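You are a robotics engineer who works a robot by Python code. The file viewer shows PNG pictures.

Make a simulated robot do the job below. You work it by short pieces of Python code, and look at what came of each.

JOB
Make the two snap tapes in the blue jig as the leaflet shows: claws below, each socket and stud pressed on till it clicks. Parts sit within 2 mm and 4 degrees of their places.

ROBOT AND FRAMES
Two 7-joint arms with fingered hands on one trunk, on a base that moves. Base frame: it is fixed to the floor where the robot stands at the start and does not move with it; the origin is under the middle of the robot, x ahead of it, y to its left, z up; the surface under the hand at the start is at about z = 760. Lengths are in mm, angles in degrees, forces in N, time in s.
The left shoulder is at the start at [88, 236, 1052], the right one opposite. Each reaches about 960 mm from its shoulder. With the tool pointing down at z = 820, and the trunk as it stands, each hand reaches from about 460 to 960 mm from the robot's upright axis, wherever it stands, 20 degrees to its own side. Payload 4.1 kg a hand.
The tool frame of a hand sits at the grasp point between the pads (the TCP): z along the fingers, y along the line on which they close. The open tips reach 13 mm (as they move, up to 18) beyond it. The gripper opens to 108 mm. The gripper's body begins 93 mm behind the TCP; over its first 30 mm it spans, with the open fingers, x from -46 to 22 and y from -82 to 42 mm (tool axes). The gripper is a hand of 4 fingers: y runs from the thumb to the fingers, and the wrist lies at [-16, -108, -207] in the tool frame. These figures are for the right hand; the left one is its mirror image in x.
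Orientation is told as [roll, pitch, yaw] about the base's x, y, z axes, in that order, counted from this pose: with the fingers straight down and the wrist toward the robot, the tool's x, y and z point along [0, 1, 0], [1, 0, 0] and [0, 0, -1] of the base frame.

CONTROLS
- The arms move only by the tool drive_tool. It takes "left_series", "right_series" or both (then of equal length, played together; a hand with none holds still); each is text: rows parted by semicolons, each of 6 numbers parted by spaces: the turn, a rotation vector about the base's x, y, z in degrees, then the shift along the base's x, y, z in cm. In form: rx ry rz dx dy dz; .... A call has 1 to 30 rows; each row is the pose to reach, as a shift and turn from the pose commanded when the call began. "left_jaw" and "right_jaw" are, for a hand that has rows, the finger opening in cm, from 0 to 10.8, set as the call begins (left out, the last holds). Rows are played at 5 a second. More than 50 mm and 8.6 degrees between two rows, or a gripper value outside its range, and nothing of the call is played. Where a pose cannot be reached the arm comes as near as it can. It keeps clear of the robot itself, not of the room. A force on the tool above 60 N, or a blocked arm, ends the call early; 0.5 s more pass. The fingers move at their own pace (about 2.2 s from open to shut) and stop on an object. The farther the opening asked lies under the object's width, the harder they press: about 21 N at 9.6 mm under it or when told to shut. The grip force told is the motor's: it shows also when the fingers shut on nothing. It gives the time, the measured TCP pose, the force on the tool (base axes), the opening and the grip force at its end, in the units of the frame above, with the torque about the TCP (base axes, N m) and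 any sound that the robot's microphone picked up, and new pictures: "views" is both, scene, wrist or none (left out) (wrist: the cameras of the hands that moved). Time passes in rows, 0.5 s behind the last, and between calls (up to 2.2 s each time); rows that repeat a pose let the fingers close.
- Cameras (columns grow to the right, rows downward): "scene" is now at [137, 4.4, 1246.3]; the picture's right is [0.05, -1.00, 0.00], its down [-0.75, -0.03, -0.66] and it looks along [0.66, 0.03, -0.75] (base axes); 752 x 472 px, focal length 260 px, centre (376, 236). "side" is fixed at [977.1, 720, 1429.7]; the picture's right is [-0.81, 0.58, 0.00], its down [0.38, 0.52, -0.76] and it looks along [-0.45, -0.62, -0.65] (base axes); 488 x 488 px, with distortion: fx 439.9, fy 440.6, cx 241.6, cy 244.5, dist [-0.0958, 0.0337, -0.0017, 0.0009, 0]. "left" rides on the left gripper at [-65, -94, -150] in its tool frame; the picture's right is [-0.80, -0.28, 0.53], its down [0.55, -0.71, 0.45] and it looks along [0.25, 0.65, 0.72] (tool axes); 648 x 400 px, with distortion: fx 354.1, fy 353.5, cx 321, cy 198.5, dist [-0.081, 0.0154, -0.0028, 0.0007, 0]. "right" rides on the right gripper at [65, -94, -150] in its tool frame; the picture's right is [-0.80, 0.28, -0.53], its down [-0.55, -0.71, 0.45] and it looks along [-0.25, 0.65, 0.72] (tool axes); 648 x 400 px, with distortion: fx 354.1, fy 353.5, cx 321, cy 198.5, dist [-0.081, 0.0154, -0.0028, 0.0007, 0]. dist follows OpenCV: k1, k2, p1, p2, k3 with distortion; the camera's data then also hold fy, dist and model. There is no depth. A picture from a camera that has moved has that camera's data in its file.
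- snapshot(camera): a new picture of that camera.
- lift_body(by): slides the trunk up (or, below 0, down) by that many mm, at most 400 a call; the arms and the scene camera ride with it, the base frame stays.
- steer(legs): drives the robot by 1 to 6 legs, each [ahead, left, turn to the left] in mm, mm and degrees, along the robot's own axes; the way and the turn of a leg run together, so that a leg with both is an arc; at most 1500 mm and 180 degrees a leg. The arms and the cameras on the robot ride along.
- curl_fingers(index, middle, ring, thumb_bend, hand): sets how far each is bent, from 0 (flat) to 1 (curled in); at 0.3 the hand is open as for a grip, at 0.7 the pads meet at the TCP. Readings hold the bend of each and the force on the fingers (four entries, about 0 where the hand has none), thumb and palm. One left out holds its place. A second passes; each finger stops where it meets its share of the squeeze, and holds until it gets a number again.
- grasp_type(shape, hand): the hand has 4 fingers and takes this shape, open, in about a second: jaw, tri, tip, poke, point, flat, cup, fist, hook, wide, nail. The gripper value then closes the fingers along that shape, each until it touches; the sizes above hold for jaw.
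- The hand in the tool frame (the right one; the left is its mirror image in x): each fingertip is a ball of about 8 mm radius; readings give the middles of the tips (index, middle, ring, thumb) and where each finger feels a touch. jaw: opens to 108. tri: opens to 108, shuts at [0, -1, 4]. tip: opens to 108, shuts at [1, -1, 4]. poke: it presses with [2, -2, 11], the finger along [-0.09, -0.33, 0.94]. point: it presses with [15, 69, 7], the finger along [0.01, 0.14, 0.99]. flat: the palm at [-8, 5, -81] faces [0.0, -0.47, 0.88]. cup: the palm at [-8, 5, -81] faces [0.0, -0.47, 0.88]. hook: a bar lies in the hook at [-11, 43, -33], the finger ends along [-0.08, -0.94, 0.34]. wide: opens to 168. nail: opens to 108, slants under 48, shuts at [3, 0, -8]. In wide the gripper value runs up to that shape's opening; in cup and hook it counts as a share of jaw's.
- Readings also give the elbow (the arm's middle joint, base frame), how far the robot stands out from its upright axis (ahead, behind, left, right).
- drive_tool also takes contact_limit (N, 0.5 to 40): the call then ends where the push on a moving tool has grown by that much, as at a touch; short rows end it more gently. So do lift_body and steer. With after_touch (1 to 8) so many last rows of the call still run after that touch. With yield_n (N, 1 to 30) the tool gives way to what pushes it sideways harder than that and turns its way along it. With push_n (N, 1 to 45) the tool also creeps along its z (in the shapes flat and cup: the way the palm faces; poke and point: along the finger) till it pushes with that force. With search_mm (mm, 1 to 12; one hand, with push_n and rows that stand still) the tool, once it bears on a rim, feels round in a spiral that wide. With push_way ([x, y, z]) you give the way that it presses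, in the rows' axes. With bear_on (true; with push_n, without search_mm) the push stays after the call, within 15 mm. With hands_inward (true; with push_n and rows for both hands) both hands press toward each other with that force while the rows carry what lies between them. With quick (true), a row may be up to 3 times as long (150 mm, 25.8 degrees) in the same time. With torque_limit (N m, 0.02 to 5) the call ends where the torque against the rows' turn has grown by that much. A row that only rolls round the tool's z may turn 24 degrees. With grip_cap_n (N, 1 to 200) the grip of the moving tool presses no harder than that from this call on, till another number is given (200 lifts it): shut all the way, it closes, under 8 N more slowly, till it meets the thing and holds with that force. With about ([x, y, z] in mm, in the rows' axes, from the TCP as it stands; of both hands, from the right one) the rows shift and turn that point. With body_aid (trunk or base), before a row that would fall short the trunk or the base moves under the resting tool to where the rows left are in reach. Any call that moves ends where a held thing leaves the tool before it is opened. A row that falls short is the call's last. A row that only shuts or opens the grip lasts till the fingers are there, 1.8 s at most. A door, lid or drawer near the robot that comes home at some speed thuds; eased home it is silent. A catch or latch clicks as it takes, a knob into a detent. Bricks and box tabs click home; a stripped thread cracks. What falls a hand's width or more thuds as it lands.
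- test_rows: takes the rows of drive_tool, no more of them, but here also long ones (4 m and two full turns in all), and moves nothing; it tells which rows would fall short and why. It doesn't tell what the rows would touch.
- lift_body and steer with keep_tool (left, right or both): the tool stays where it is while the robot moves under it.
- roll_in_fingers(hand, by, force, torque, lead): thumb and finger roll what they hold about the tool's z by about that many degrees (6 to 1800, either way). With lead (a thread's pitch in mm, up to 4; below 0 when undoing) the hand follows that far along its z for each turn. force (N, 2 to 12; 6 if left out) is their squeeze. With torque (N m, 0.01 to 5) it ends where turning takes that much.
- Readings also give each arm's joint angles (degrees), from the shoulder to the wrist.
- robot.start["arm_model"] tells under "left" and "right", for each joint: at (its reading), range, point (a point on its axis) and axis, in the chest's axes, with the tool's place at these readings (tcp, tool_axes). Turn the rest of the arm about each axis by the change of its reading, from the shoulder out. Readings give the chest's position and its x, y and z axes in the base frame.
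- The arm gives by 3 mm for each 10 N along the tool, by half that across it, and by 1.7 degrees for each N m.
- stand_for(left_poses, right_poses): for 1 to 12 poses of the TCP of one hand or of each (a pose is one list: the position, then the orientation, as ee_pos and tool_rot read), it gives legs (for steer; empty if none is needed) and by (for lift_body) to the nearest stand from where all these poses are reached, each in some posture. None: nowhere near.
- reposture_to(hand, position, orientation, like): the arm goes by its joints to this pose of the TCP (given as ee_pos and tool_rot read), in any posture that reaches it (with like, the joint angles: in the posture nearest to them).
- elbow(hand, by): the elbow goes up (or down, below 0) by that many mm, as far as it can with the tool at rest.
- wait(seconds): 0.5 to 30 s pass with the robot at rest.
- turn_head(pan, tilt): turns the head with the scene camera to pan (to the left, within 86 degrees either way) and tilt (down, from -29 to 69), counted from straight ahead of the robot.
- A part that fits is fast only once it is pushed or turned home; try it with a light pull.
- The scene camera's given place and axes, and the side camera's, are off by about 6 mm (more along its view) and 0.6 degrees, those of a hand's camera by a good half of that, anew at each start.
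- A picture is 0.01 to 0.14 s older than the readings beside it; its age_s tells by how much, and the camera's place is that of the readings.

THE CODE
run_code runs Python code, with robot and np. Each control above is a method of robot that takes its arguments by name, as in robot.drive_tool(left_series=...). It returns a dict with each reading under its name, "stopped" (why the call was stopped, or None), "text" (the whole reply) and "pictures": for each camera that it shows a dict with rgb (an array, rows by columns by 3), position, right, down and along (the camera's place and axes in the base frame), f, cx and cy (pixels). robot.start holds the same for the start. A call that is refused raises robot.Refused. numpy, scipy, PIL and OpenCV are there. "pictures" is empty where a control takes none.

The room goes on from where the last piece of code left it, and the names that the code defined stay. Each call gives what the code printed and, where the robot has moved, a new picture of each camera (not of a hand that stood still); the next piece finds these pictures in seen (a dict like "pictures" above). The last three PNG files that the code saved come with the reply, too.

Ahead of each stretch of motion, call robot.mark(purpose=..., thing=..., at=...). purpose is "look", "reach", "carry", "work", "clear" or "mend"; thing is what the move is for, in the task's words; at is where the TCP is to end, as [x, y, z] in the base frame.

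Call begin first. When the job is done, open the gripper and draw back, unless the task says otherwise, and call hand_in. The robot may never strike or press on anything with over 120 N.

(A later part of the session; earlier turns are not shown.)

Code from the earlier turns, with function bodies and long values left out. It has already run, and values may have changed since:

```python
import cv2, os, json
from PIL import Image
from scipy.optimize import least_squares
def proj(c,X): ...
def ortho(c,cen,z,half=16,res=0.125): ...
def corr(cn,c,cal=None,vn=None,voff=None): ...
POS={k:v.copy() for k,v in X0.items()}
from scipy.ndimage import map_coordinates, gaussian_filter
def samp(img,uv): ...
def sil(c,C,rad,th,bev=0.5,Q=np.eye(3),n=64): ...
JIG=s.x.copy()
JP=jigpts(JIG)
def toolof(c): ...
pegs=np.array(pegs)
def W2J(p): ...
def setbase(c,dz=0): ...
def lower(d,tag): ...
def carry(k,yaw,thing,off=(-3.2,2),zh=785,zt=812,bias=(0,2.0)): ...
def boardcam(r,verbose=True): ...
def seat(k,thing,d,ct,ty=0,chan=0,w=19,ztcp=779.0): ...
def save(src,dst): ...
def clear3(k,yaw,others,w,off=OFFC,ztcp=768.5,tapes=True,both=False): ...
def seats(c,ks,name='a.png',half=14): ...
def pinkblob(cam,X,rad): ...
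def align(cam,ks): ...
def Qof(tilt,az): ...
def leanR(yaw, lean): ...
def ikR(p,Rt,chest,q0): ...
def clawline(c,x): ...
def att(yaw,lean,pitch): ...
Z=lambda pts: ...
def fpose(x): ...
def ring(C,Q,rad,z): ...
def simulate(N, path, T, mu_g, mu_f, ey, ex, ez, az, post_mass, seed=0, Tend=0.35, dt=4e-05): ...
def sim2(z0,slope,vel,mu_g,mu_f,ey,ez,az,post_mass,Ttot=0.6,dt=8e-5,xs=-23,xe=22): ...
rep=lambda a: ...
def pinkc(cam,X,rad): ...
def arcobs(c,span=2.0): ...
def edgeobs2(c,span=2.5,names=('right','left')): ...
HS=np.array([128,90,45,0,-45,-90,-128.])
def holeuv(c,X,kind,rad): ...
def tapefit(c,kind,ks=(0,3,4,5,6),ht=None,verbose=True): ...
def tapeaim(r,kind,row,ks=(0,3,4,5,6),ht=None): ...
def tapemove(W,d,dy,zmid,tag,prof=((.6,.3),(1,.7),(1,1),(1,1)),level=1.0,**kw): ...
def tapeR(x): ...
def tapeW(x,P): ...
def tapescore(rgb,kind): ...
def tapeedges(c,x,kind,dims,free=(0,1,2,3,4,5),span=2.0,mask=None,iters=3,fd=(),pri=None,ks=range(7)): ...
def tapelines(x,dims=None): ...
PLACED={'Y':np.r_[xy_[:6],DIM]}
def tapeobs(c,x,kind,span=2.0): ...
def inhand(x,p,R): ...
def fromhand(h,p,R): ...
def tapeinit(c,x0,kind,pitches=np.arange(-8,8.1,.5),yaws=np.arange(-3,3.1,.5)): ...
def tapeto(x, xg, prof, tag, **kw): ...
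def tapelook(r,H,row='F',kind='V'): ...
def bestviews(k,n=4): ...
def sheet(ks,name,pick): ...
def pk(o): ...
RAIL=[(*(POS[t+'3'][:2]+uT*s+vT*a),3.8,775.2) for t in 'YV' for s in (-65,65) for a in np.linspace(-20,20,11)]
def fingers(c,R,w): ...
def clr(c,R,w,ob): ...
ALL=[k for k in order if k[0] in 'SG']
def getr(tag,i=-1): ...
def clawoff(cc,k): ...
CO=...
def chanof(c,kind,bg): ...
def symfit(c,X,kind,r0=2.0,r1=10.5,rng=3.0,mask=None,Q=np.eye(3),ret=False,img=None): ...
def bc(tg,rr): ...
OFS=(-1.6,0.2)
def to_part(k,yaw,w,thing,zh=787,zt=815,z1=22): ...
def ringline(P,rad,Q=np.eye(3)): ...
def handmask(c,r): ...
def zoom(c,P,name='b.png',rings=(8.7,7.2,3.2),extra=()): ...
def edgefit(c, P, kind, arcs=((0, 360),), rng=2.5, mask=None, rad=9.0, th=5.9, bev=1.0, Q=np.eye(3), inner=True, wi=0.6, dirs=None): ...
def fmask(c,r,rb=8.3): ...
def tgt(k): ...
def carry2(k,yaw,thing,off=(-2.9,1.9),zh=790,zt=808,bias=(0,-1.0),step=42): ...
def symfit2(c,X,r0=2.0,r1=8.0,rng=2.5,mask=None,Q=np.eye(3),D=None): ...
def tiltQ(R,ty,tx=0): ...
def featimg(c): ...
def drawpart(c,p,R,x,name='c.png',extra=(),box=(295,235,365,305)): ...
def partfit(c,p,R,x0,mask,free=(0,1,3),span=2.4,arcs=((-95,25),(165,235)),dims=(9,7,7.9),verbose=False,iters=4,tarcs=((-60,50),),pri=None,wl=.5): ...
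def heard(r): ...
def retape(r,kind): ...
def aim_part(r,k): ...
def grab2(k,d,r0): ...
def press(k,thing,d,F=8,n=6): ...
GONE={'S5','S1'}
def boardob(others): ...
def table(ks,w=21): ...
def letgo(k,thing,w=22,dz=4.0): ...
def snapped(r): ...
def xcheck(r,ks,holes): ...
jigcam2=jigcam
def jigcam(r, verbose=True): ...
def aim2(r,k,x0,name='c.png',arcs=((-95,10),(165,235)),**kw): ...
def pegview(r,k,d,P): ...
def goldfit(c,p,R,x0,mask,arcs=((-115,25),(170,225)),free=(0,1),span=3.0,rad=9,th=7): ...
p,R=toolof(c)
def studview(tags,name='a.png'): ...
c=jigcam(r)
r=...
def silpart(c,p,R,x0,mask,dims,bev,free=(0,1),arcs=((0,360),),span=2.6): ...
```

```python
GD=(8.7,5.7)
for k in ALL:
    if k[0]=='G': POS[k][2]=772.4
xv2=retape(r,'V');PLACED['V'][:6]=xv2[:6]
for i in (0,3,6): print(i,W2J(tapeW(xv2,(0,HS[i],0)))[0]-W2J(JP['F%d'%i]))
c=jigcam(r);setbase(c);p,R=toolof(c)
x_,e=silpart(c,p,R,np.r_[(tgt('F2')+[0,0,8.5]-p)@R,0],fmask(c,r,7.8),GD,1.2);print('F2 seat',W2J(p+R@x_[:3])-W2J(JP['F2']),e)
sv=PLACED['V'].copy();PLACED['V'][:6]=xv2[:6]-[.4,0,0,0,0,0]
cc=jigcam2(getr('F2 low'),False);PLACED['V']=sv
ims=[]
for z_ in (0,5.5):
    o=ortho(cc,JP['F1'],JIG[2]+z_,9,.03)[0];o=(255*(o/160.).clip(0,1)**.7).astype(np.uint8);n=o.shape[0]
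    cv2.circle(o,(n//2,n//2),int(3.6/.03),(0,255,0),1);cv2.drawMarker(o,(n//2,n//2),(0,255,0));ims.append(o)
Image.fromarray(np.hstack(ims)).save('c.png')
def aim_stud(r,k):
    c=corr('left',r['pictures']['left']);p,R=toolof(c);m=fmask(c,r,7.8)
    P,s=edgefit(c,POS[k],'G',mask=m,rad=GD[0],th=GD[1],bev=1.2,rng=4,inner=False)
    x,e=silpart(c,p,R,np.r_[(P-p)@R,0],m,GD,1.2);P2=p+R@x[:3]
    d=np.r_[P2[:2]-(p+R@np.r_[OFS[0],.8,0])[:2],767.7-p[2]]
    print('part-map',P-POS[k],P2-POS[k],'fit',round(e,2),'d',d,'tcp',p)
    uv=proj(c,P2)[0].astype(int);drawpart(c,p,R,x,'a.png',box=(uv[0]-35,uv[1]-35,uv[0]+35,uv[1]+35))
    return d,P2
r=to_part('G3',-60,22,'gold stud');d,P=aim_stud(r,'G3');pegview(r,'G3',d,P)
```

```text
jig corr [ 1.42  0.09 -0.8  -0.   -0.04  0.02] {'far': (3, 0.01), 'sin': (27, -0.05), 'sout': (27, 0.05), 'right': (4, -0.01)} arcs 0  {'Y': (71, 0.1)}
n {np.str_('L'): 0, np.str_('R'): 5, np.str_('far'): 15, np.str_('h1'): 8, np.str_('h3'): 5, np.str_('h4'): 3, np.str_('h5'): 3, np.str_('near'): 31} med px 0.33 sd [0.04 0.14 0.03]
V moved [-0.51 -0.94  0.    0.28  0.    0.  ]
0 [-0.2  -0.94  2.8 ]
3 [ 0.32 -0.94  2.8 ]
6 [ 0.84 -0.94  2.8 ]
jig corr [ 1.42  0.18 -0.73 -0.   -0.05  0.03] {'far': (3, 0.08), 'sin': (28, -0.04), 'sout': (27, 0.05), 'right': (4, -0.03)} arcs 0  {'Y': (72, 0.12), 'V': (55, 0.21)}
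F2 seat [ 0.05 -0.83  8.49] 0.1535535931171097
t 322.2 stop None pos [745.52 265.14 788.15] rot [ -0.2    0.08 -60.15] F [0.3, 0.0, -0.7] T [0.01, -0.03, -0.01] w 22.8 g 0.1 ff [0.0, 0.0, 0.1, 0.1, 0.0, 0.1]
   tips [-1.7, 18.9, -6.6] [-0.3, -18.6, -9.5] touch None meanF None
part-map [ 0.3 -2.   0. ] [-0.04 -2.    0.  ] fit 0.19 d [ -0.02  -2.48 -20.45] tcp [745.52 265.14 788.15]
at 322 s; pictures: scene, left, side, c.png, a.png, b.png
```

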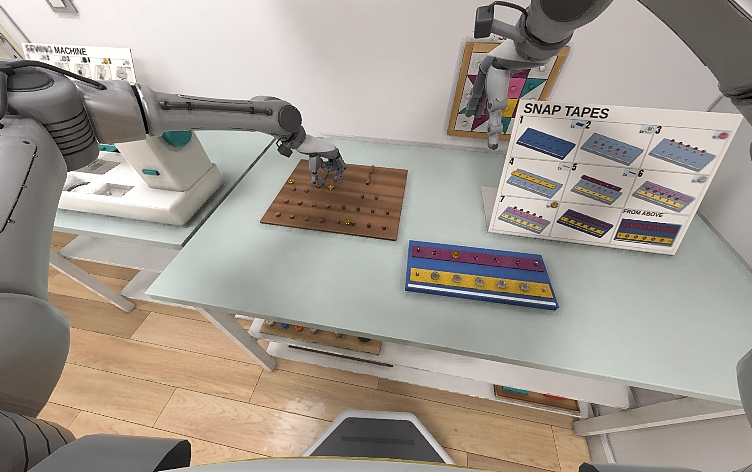

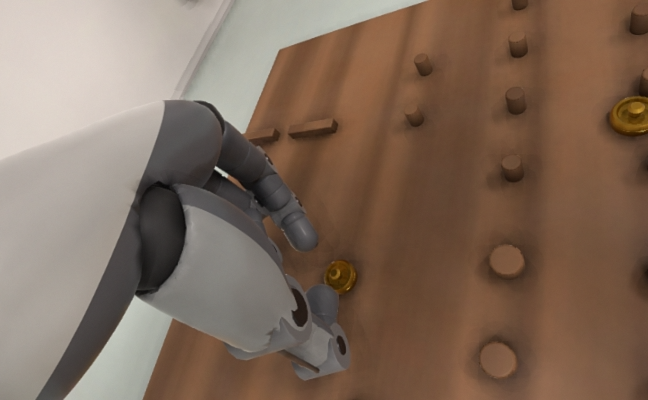

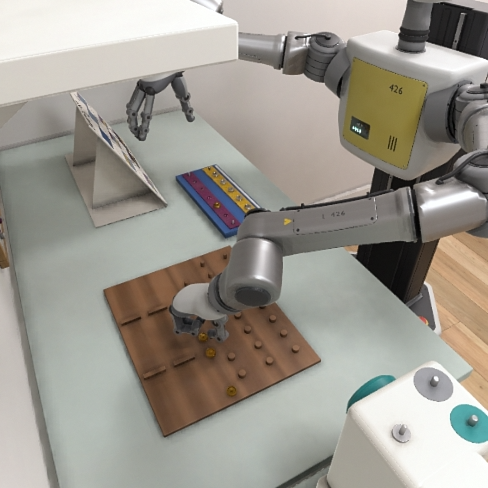

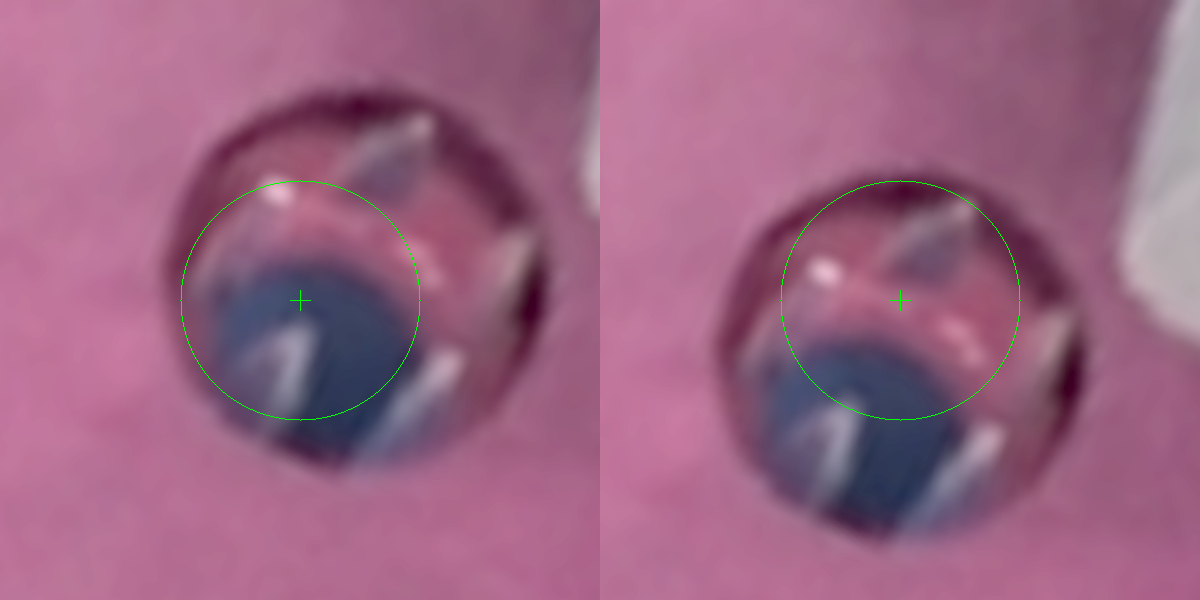

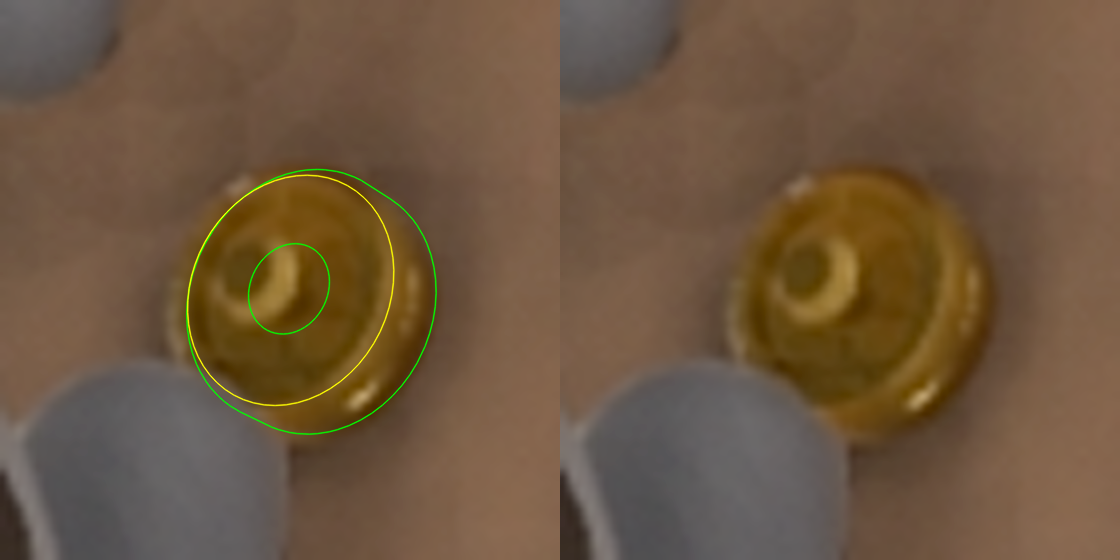

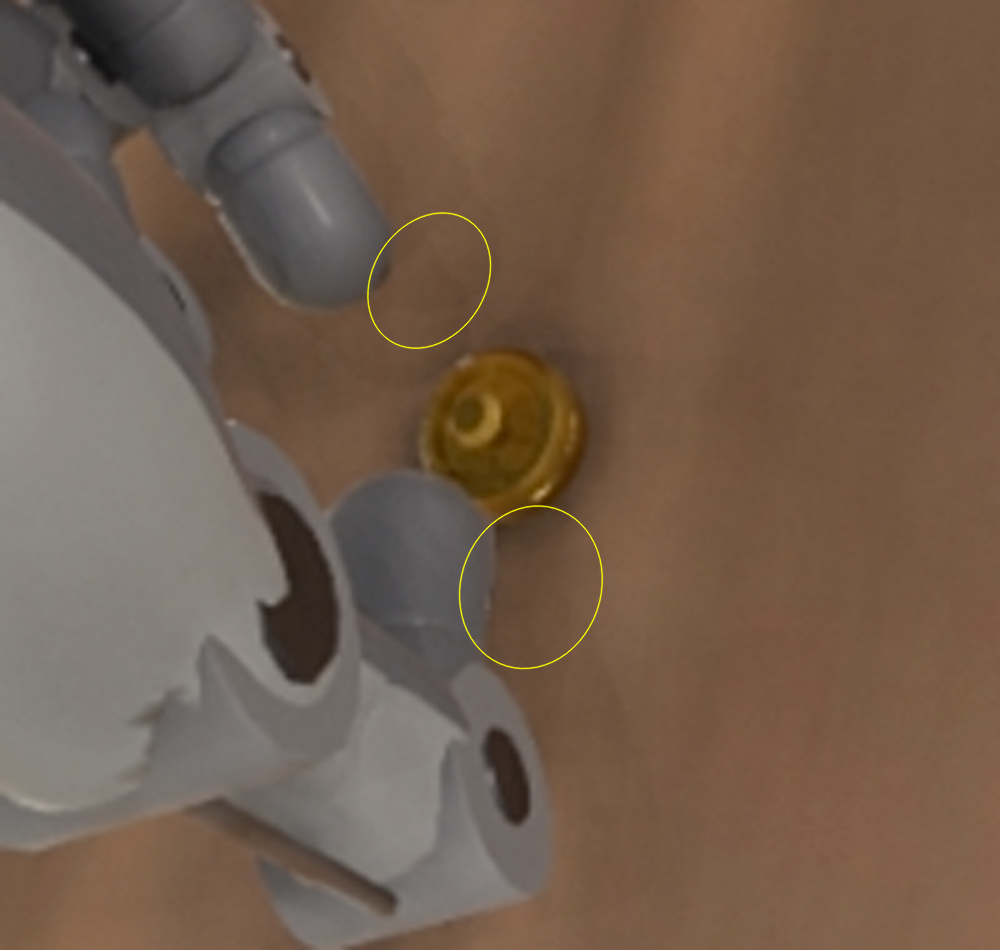

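```python
GD=(9,6.8);CO['F1']=(.4,-.2);PLACED['V'][1]+=.3
for k in ALL:
    if k[0]=='G': POS[k][2]=773.5
c=corr('left',r['pictures']['left']);p,R=toolof(c)
x_,e=silpart(c,p,R,np.r_[(P+[0,0,1.1]-p)@R+[.1,-.4,0],0],fmask(c,r,7.8),GD,1.2,span=1.6);P=p+R@x_[:3]
d=np.r_[P[:2]-(p+R@np.r_[OFS[0],.8,0])[:2],767.7-p[2]];print(d,e)
r,x=grab2('G3',d,r);GONE.add('G3')
r=carry2('F1',-58,'gold stud',off=(x[0]-.5,x[1]),zh=789,bias=(0,0))
d,x=aim2(r,'F1',[x[0]-.5,x[1],-3.3,0],tarcs=(),arcs=((-110,20),(165,235)),free=(0,1))
studview(('G3 land','G3 shut','F1 hover'))
```

```text
[  0.42  -2.13 -20.45] 0.26822041623857007
t 323.8 stop None pos [745.07 262.06 768.23] rot [ -0.06  -0.06 -60.07] F [0.0, 0.7, 4.2] T [-0.03, 0.03, -0.04] w 23.4 g 0.0 ff [3.8, 0.0, 0.0, 0.0, 0.0, 0.0]
   tips [-1.7, 18.0, -8.2] [-0.3, -18.6, -9.5] touch [[-6.9, 15.7, 2.5], None, None, None] meanF [0.83, 0.23, 3.55]
landed [745.07 262.06 768.23] part [-2.1  -0.81 -5.1 ] 0.37
t 325.5 stop None pos [745.25 263.02 769.29] rot [ -0.08   0.01 -60.06] F [-0.2, -0.2, 3.7] T [-0.02, 0.0, 0.03] w 11.7 g 4.9 ff [5.0, 0.0, 0.0, 0.1, 4.5, 0.0]
   tips [-2.1, 13.2, -8.2] [-1.7, -13.5, -8.9] touch [[-3.9, 10.3, -4.3], None, None, [-2.2, -6.5, -3.9]] meanF [0.34, -0.6, 3.44]
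shut part [-3.16  0.7  -5.1 ] 0.2
t 329.4 stop None pos [507.73 -14.98 788.38] rot [  0.16   0.   -58.08] F [0.5, -0.7, 0.6] T [-0.02, 0.0, 0.0] w 7.3 g 3.0 ff [2.6, 0.0, 0.0, 0.0, 3.3, 0.1]
   tips [-2.6, 13.4, -6.9] [-2.7, -11.9, -9.6] touch [[-4.8, 10.0, 0.9], None, None, [-2.2, -7.1, -0.9]] meanF None
jig corr [ 0.11  0.37  0.06  0.09 -0.09 -0.03] {'far': (17, -0.05), 'sin': (20, -0.1), 'sout': (19, 0.05)} arcs 0  {'Y': (54, 0.13), 'V': (69, 0.32)}
   near marks {'V3': [0.2, 0.5]} shift [-0.1  -0.29]
held [-3.74 -0.35 -3.3   0.    0.  ] fit 0.07 tcp [507.95 -14.73 788.55] d [ 1.39  0.3  -8.23]
at 329 s; pictures: scene, left, side, b.png, c.png, a.png
```

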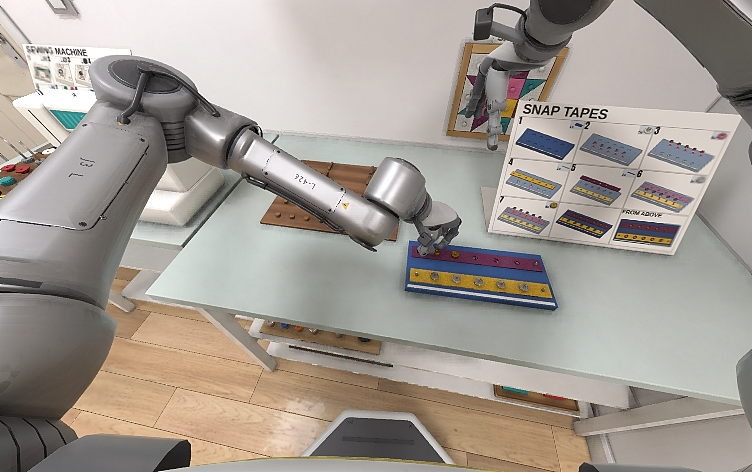

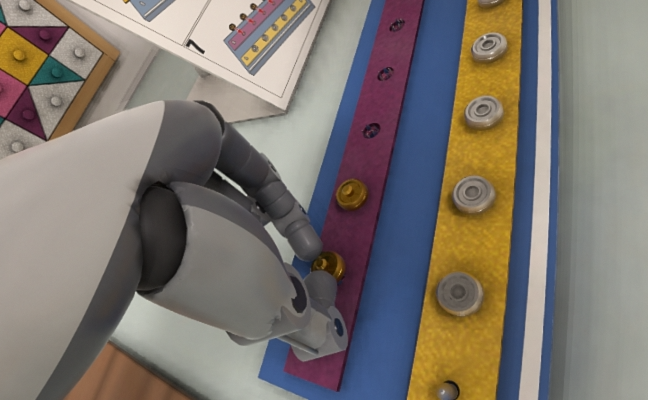

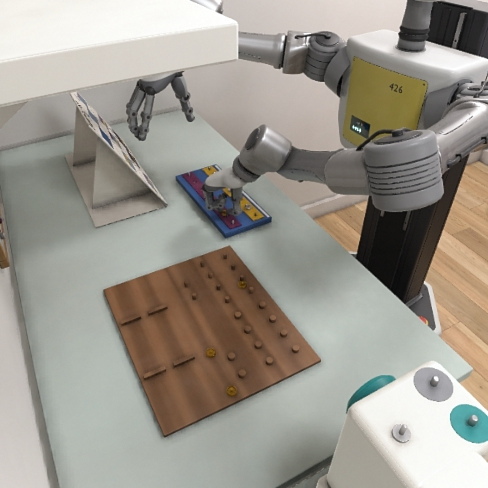

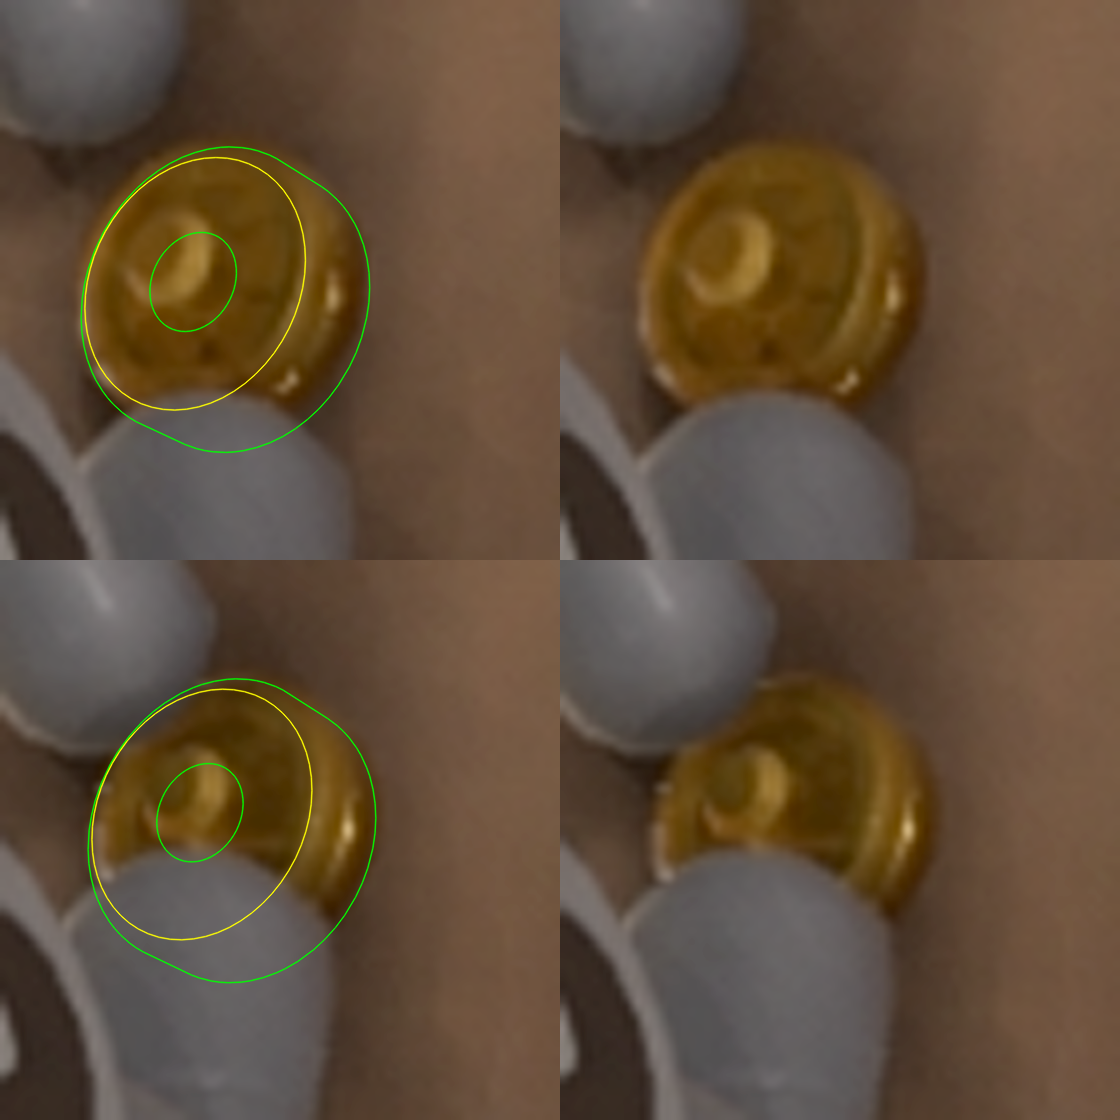

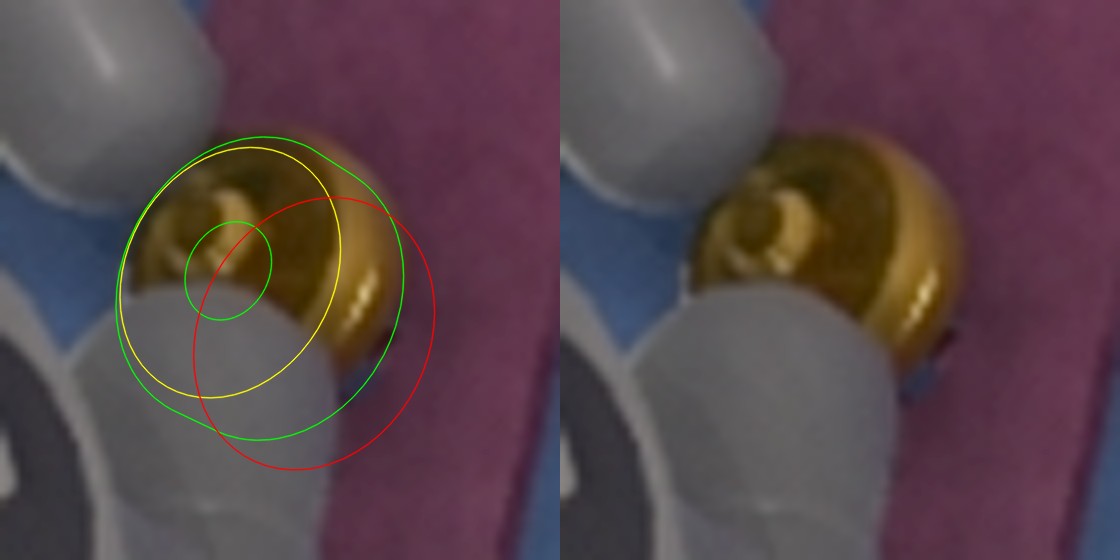

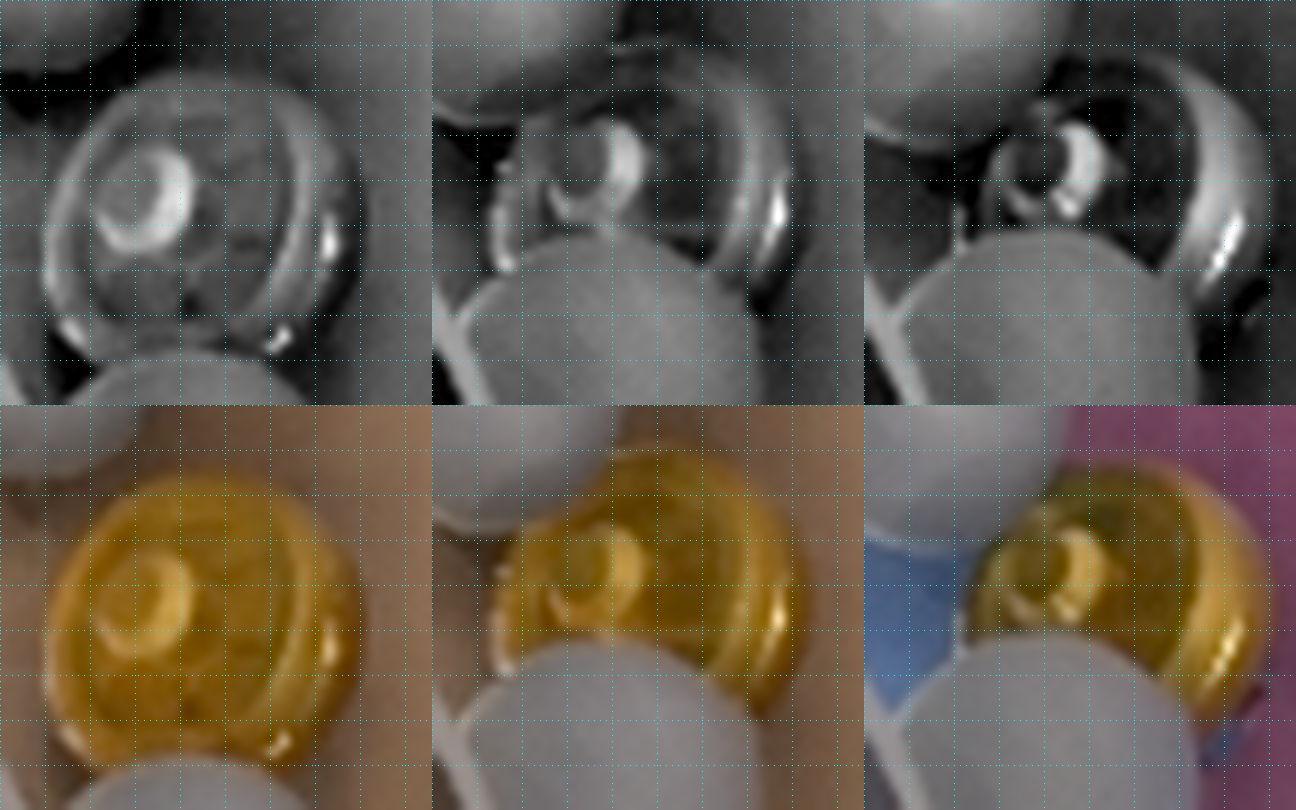

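```python
def offto(r,k,ct):
    c=jigcam(r);setbase(c);p,R=toolof(c);B=p+R@np.r_[ct,4.6];d=np.r_[(tgt(k)-B)[:2],JIG[2]-B[2]];print('tcp',p,'d',d);return d
ct=np.array([-3.8,.6])
r=lower([.75,.9,-.6],'F1 low');d=offto(r,'F1',ct);studview(('G3 shut','F1 hover','F1 low'))
if np.hypot(d[0],d[1])<1.0:
    r=press('F1','gold stud',d*[.7,.7,1],n=6)
    if snapped(r): r=letgo('F1','gold stud')
```

```text
t 330.7 stop None pos [506.98 -14.82 788.68] rot [  0.14   0.11 -58.15] F [-0.2, -0.7, 0.7] T [0.0, 0.0, -0.03] w 7.1 g 2.4 ff [3.2, 0.1, 0.0, 0.0, 3.7, 0.1]
   tips [-2.8, 12.8, -6.9] [-1.1, -12.0, -7.9] touch [[-4.0, 9.7, 0.6], None, None, [-2.7, -8.1, -0.5]] meanF None
jig corr [ 1.65  0.56 -0.22  0.06 -0.16  0.07] {'far': (16, -0.1), 'sin': (20, -0.12), 'sout': (19, 0.05)} arcs 0  {'Y': (54, 0.12), 'V': (68, 0.32)}
   near marks {'V3': [0.2, 0.4]} shift [-0.13 -0.27]
tcp [508.95 -14.26 788.71] d [-0.06  0.66 -7.49]
t 332.4 stop None pos [508.71 -13.82 784.96] rot [  0.35  -0.22 -58.13] F [-0.1, 0.0, 8.5] T [-0.1, 0.04, 0.0] w 10.5 g 5.3 ff [9.4, 0.0, 0.1, 0.0, 6.9, 0.1]
   > heard: snap
   tips [-2.9, 13.3, -8.5] [-0.8, -13.0, -9.7] touch [[-4.2, 8.5, -2.2], None, None, [-3.1, -8.3, -1.3]] meanF [0.16, -0.21, 6.18]
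t 333.5 stop None pos [508.49 -13.32 783.88] rot [  0.2    0.09 -58.08] F [-0.1, 0.1, -0.7] T [0.01, 0.0, 0.03] w 21.3 g 0.1 ff [0.1, 0.0, 0.0, 0.0, 0.0, 0.0]
   tips [-2.3, 19.2, -7.9] [-0.8, -17.5, -8.9] touch None meanF None
jig corr [ 0.31  0.34 -0.25 -0.01 -0.02  0.02] {'far': (16, 0.03), 'sin': (19, -0.1), 'sout': (18, 0.05)} arcs 0  {'Y': (52, 0.13), 'V': (61, 0.32)}
   near marks {'V3': [0.2, 0.4]} shift [-0.11 -0.27]
seat [0.44 0.52 9.8 ] tilt -9.4 fit 0.17
at 333 s; pictures: scene, left, side, a.png, c.png
```

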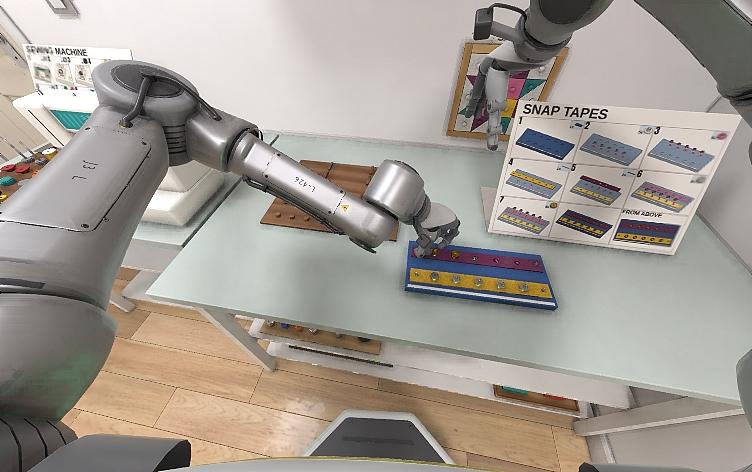

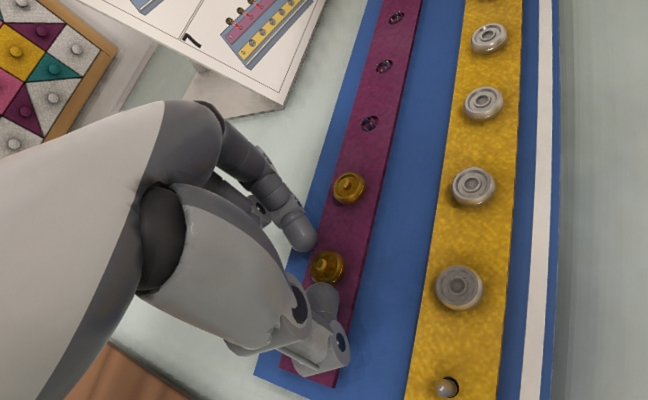

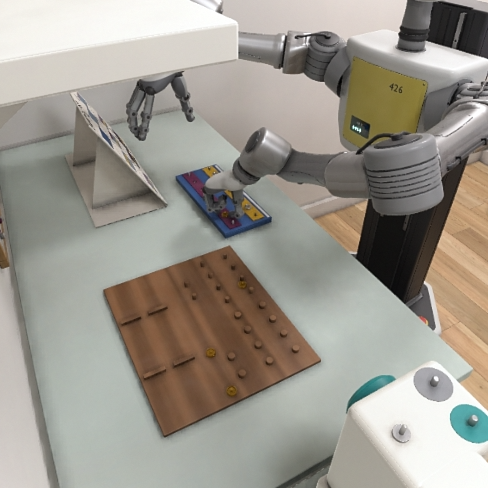

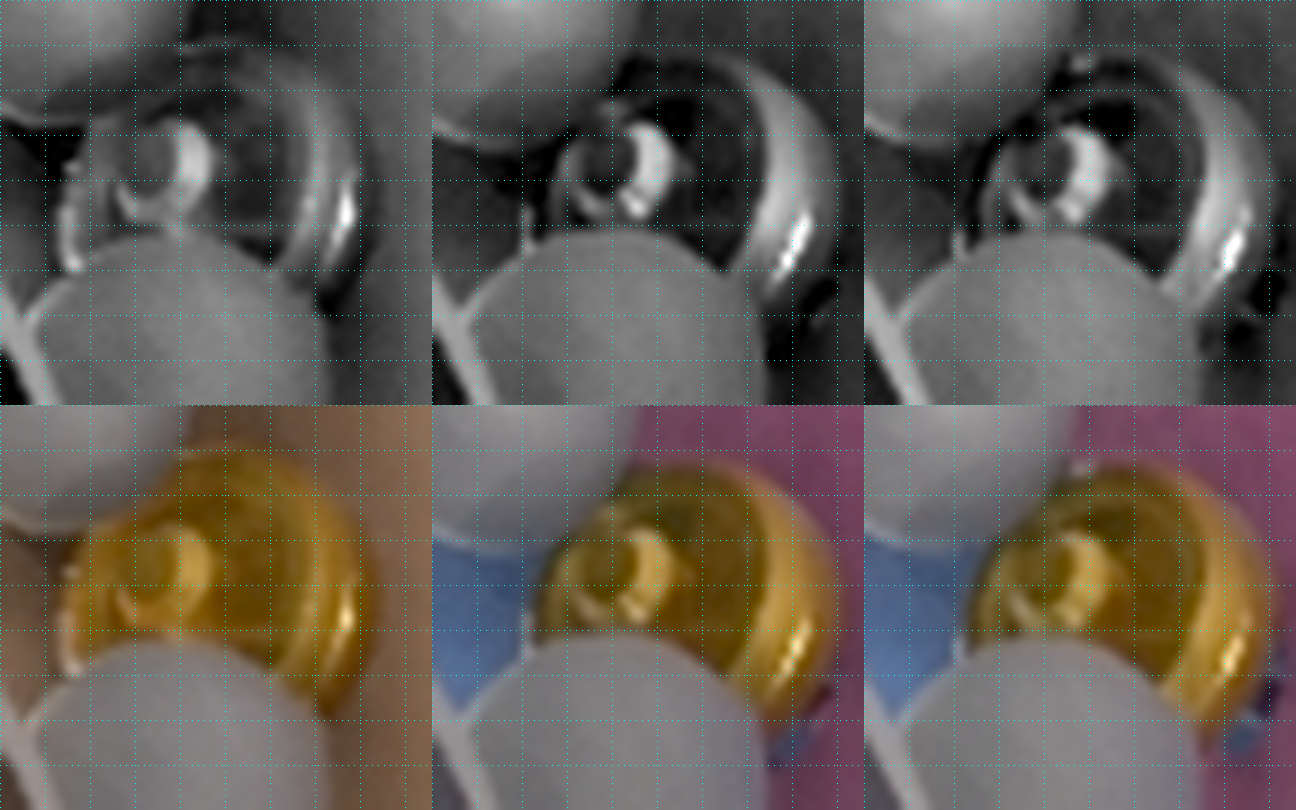

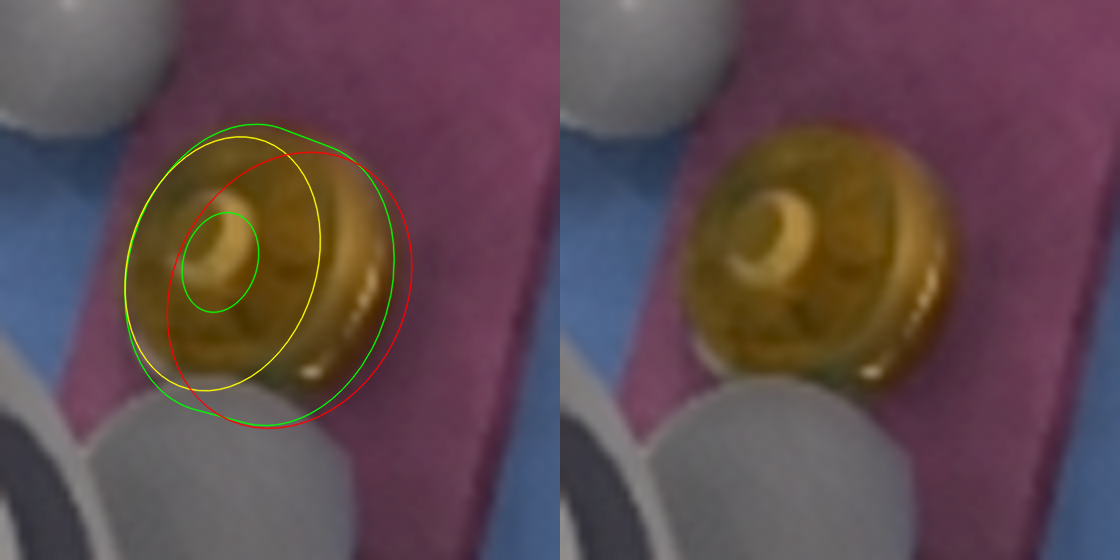

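```python
xv2=retape(r,'V');PLACED['V'][:6]=xv2[:6]
for i in (0,3,6): print(i,W2J(tapeW(xv2,(0,HS[i],0)))[0]-W2J(JP['F%d'%i]))
setbase(jigcam(r))
def aim_stud(r,k):
    c=corr('left',r['pictures']['left']);p,R=toolof(c);m=fmask(c,r,7.8)
    P,s=edgefit(c,POS[k],'G',mask=m,rad=9,th=6.8,bev=1.2,rng=4,inner=False)
    x,e=silpart(c,p,R,np.r_[(P-p)@R,0],m,GD,1.2,span=1.6);P2=p+R@x[:3]
    d=np.r_[P2[:2]-(p+R@np.r_[OFS[0]+.3,.8,0])[:2],767.7-p[2]]
    print('part-map',P-POS[k],P2-POS[k],'fit',round(e,2),'d',d,'tcp',p)
    uv=proj(c,P2)[0].astype(int);drawpart(c,p,R,x,'a.png',box=(uv[0]-35,uv[1]-35,uv[0]+35,uv[1]+35))
    return d,P2
r=to_part('G2',-79,22,'gold stud');d,P=aim_stud(r,'G2');pegview(r,'G2',d,P)
```

```text
jig corr [ 0.32 -0.08 -0.24 -0.01 -0.02 -0.02] {'far': (16, -0.02), 'sin': (19, -0.11), 'sout': (18, 0.04)} arcs 0  {'Y': (52, 0.12)}
n {np.str_('L'): 5, np.str_('R'): 0, np.str_('far'): 26, np.str_('h3'): 7, np.str_('h4'): 1, np.str_('h5'): 3, np.str_('near'): 28} med px 0.26 sd [0.05 0.06 0.04]
V moved [-0.03 -0.24  0.   -0.18  0.    0.  ]
0 [ 0.16 -0.89  2.8 ]
3 [ 0.29 -0.89  2.8 ]
6 [ 0.41 -0.89  2.8 ]
jig corr [ 0.3   0.12 -0.22 -0.01 -0.03 -0.01] {'far': (16, 0.02), 'sin': (19, -0.1), 'sout': (18, 0.05)} arcs 0  {'Y': (52, 0.13), 'V': (61, 0.26)}
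   near marks {'V3': [0.1, 0.4]} shift [-0.04 -0.26]
t 336.6 stop None pos [752.5  302.42 786.54] rot [ -0.34  -0.32 -78.94] F [0.3, 0.0, -0.4] T [0.02, 0.02, 0.0] w 21.6 g 0.1 ff [0.1, 0.0, 0.0, 0.0, 0.0, 0.1]
   tips [-1.8, 18.8, -7.5] [-0.3, -18.4, -9.3] touch None meanF None
part-map [-2.6 -1.7  0. ] [-2.05 -1.3  -0.01] fit 0.16 d [ -0.75  -1.67 -18.84] tcp [752.5  302.42 786.54]
at 337 s; pictures: scene, left, side, a.png, b.png
```

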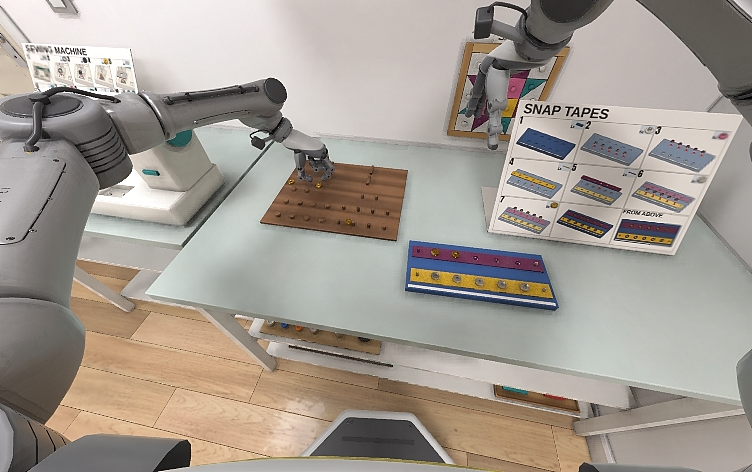

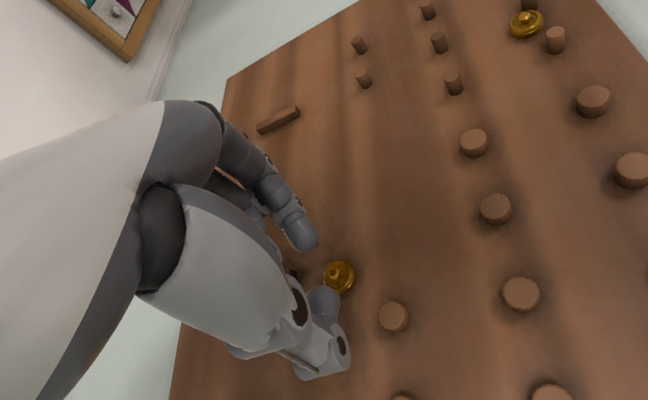

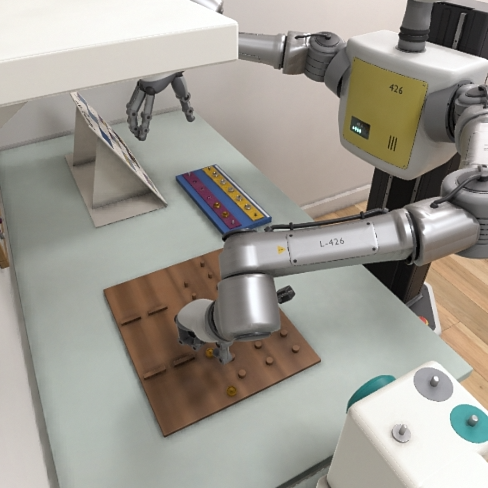

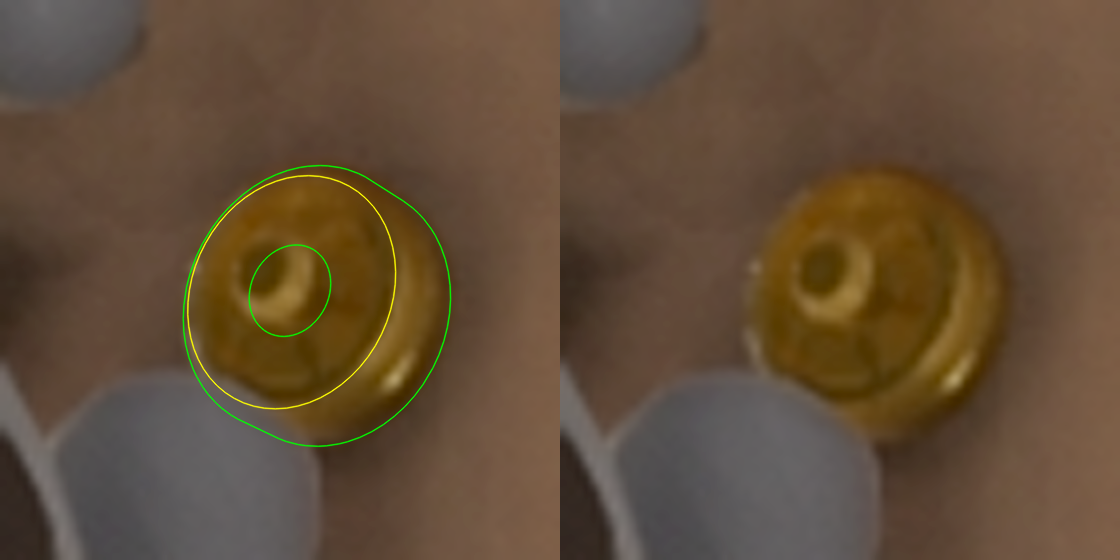

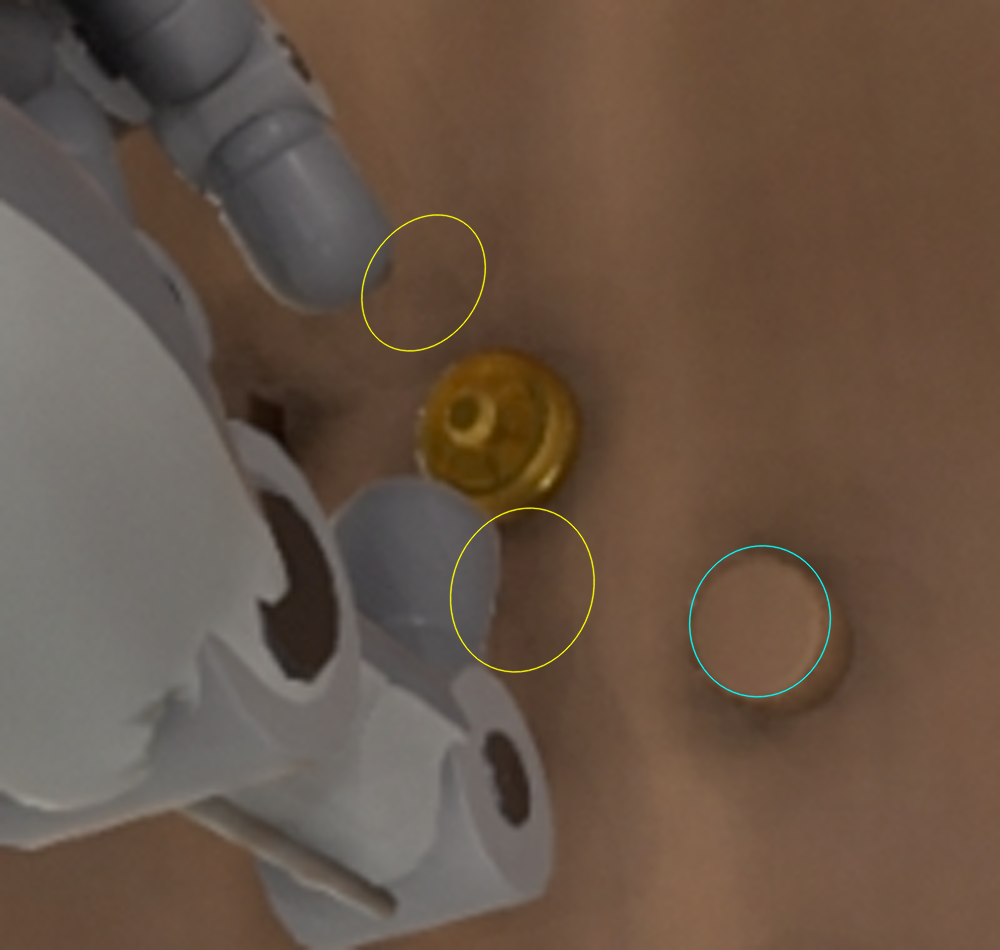

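```python
import inspect
r,x=grab2('G2',d,r);GONE.add('G2'); print(x)
r=carry2('F3',-76,'gold stud',off=(x[0]-.5,x[1]),zh=789,bias=(0,0))
print(r['text'][:900])
```

```text
t 338.0 stop None pos [751.82 301.67 768.01] rot [ -0.41  -0.29 -78.8 ] F [-0.2, -0.1, 2.0] T [-0.08, 0.02, 0.03] w 21.6 g 0.0 ff [2.7, 0.1, 0.0, 0.0, 0.0, 0.1]
   tips [-2.4, 19.3, -8.3] [-0.3, -18.4, -9.3] touch [[-5.7, 15.9, 1.4], None, None, None] meanF [1.5, 0.26, 2.66]
landed [751.82 301.67 768.01] part [-1.61  0.11 -5.1 ] 0.2
t 339.8 stop None pos [753.5  301.42 769.9 ] rot [ -0.26  -0.3  -78.73] F [1.6, -1.0, 3.8] T [0.01, 0.0, 0.01] w 11.4 g 5.2 ff [5.1, 0.1, 0.1, 0.0, 3.5, 0.0]
   tips [-1.9, 15.2, -8.0] [-1.1, -13.3, -9.7] touch [[-3.4, 10.4, -4.0], None, None, [-3.7, -6.6, -3.8]] meanF [0.97, -1.24, 2.84]
shut part [-2.79  1.11 -5.1 ] 0.19
[-2.79  1.11 -5.1   0.    0.    9.    7.    7.9 ]
t 344.2 stop None pos [ 497.99 -105.15  788.83] rot [  0.03   0.25 -76.48] F [0.4, 0.3, -0.5] T [0.0, 0.01, 0.02] w 8.1 g 2.9 ff [2.1, 0.0, 0.1, 0.1, 2.3, 0.1]
   tips [-2.1, 13.4, -7.3] [-1.7, -12.0, -9.0] touch [[-4.2, 10.7, 0.7], None, None, [-3.3, -6.8, -0.2]] meanF None
t: 344.2
left_ee_pos: [496.7, -103.8, 788.8]
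left_tool_rot: [0.1, 0.3, -76.4]
left_ft_force: [0.4, 0.3, -0.5]
left_wrist_torque: [0.0, 0.01, 0.02]
left_gripper_width: 8.1
left_finger_force: 2.9
left_shape: nail
left_bend: [0.72, 0.97, 0.99, 0.29]
left_finger forces: [2.1, 0.0, 0.1, 0.1, 2.3, 0.1]
left_fingertips: [[-2.1, 13.4, -7.3], [9.5, -3.1, -57.4], [27.3, -5.8, -65.9], [-1.7, -12.0, -9.0]]
left_touch: [[-4.2, 10.7, 0.7], -, -, [-3.3, -6.8, -0.2]]
left_joint angles: [101.3, 23.2, -102.3, 109.9, 59.1, -29.8, 52.2]
left_elbow: [463.4, 317.7, 1137.3]
right_ee_pos: [607.1, -69.5, 1027.2]
right_tool_rot: [0.0, 0.1, 0.0]
right_ft_force: [0.5, 0.1, -0.2]
right_wrist_torque: [0.01, 0.0, -0.01]
right_gripper_width: 107.8
right_finger_force: 0.1
right_shape: jaw
right_bend: [0.3, 0.3, 0.3, 0.3]
right_finger forces: [0.0, 0.0, 0.0, 0.1, 0.0, 0.0]
right_fingertips: [[9.0, 60.3, 4.4], [-10.2, 61.
at 344 s; pictures: scene, left, side, b.png
```

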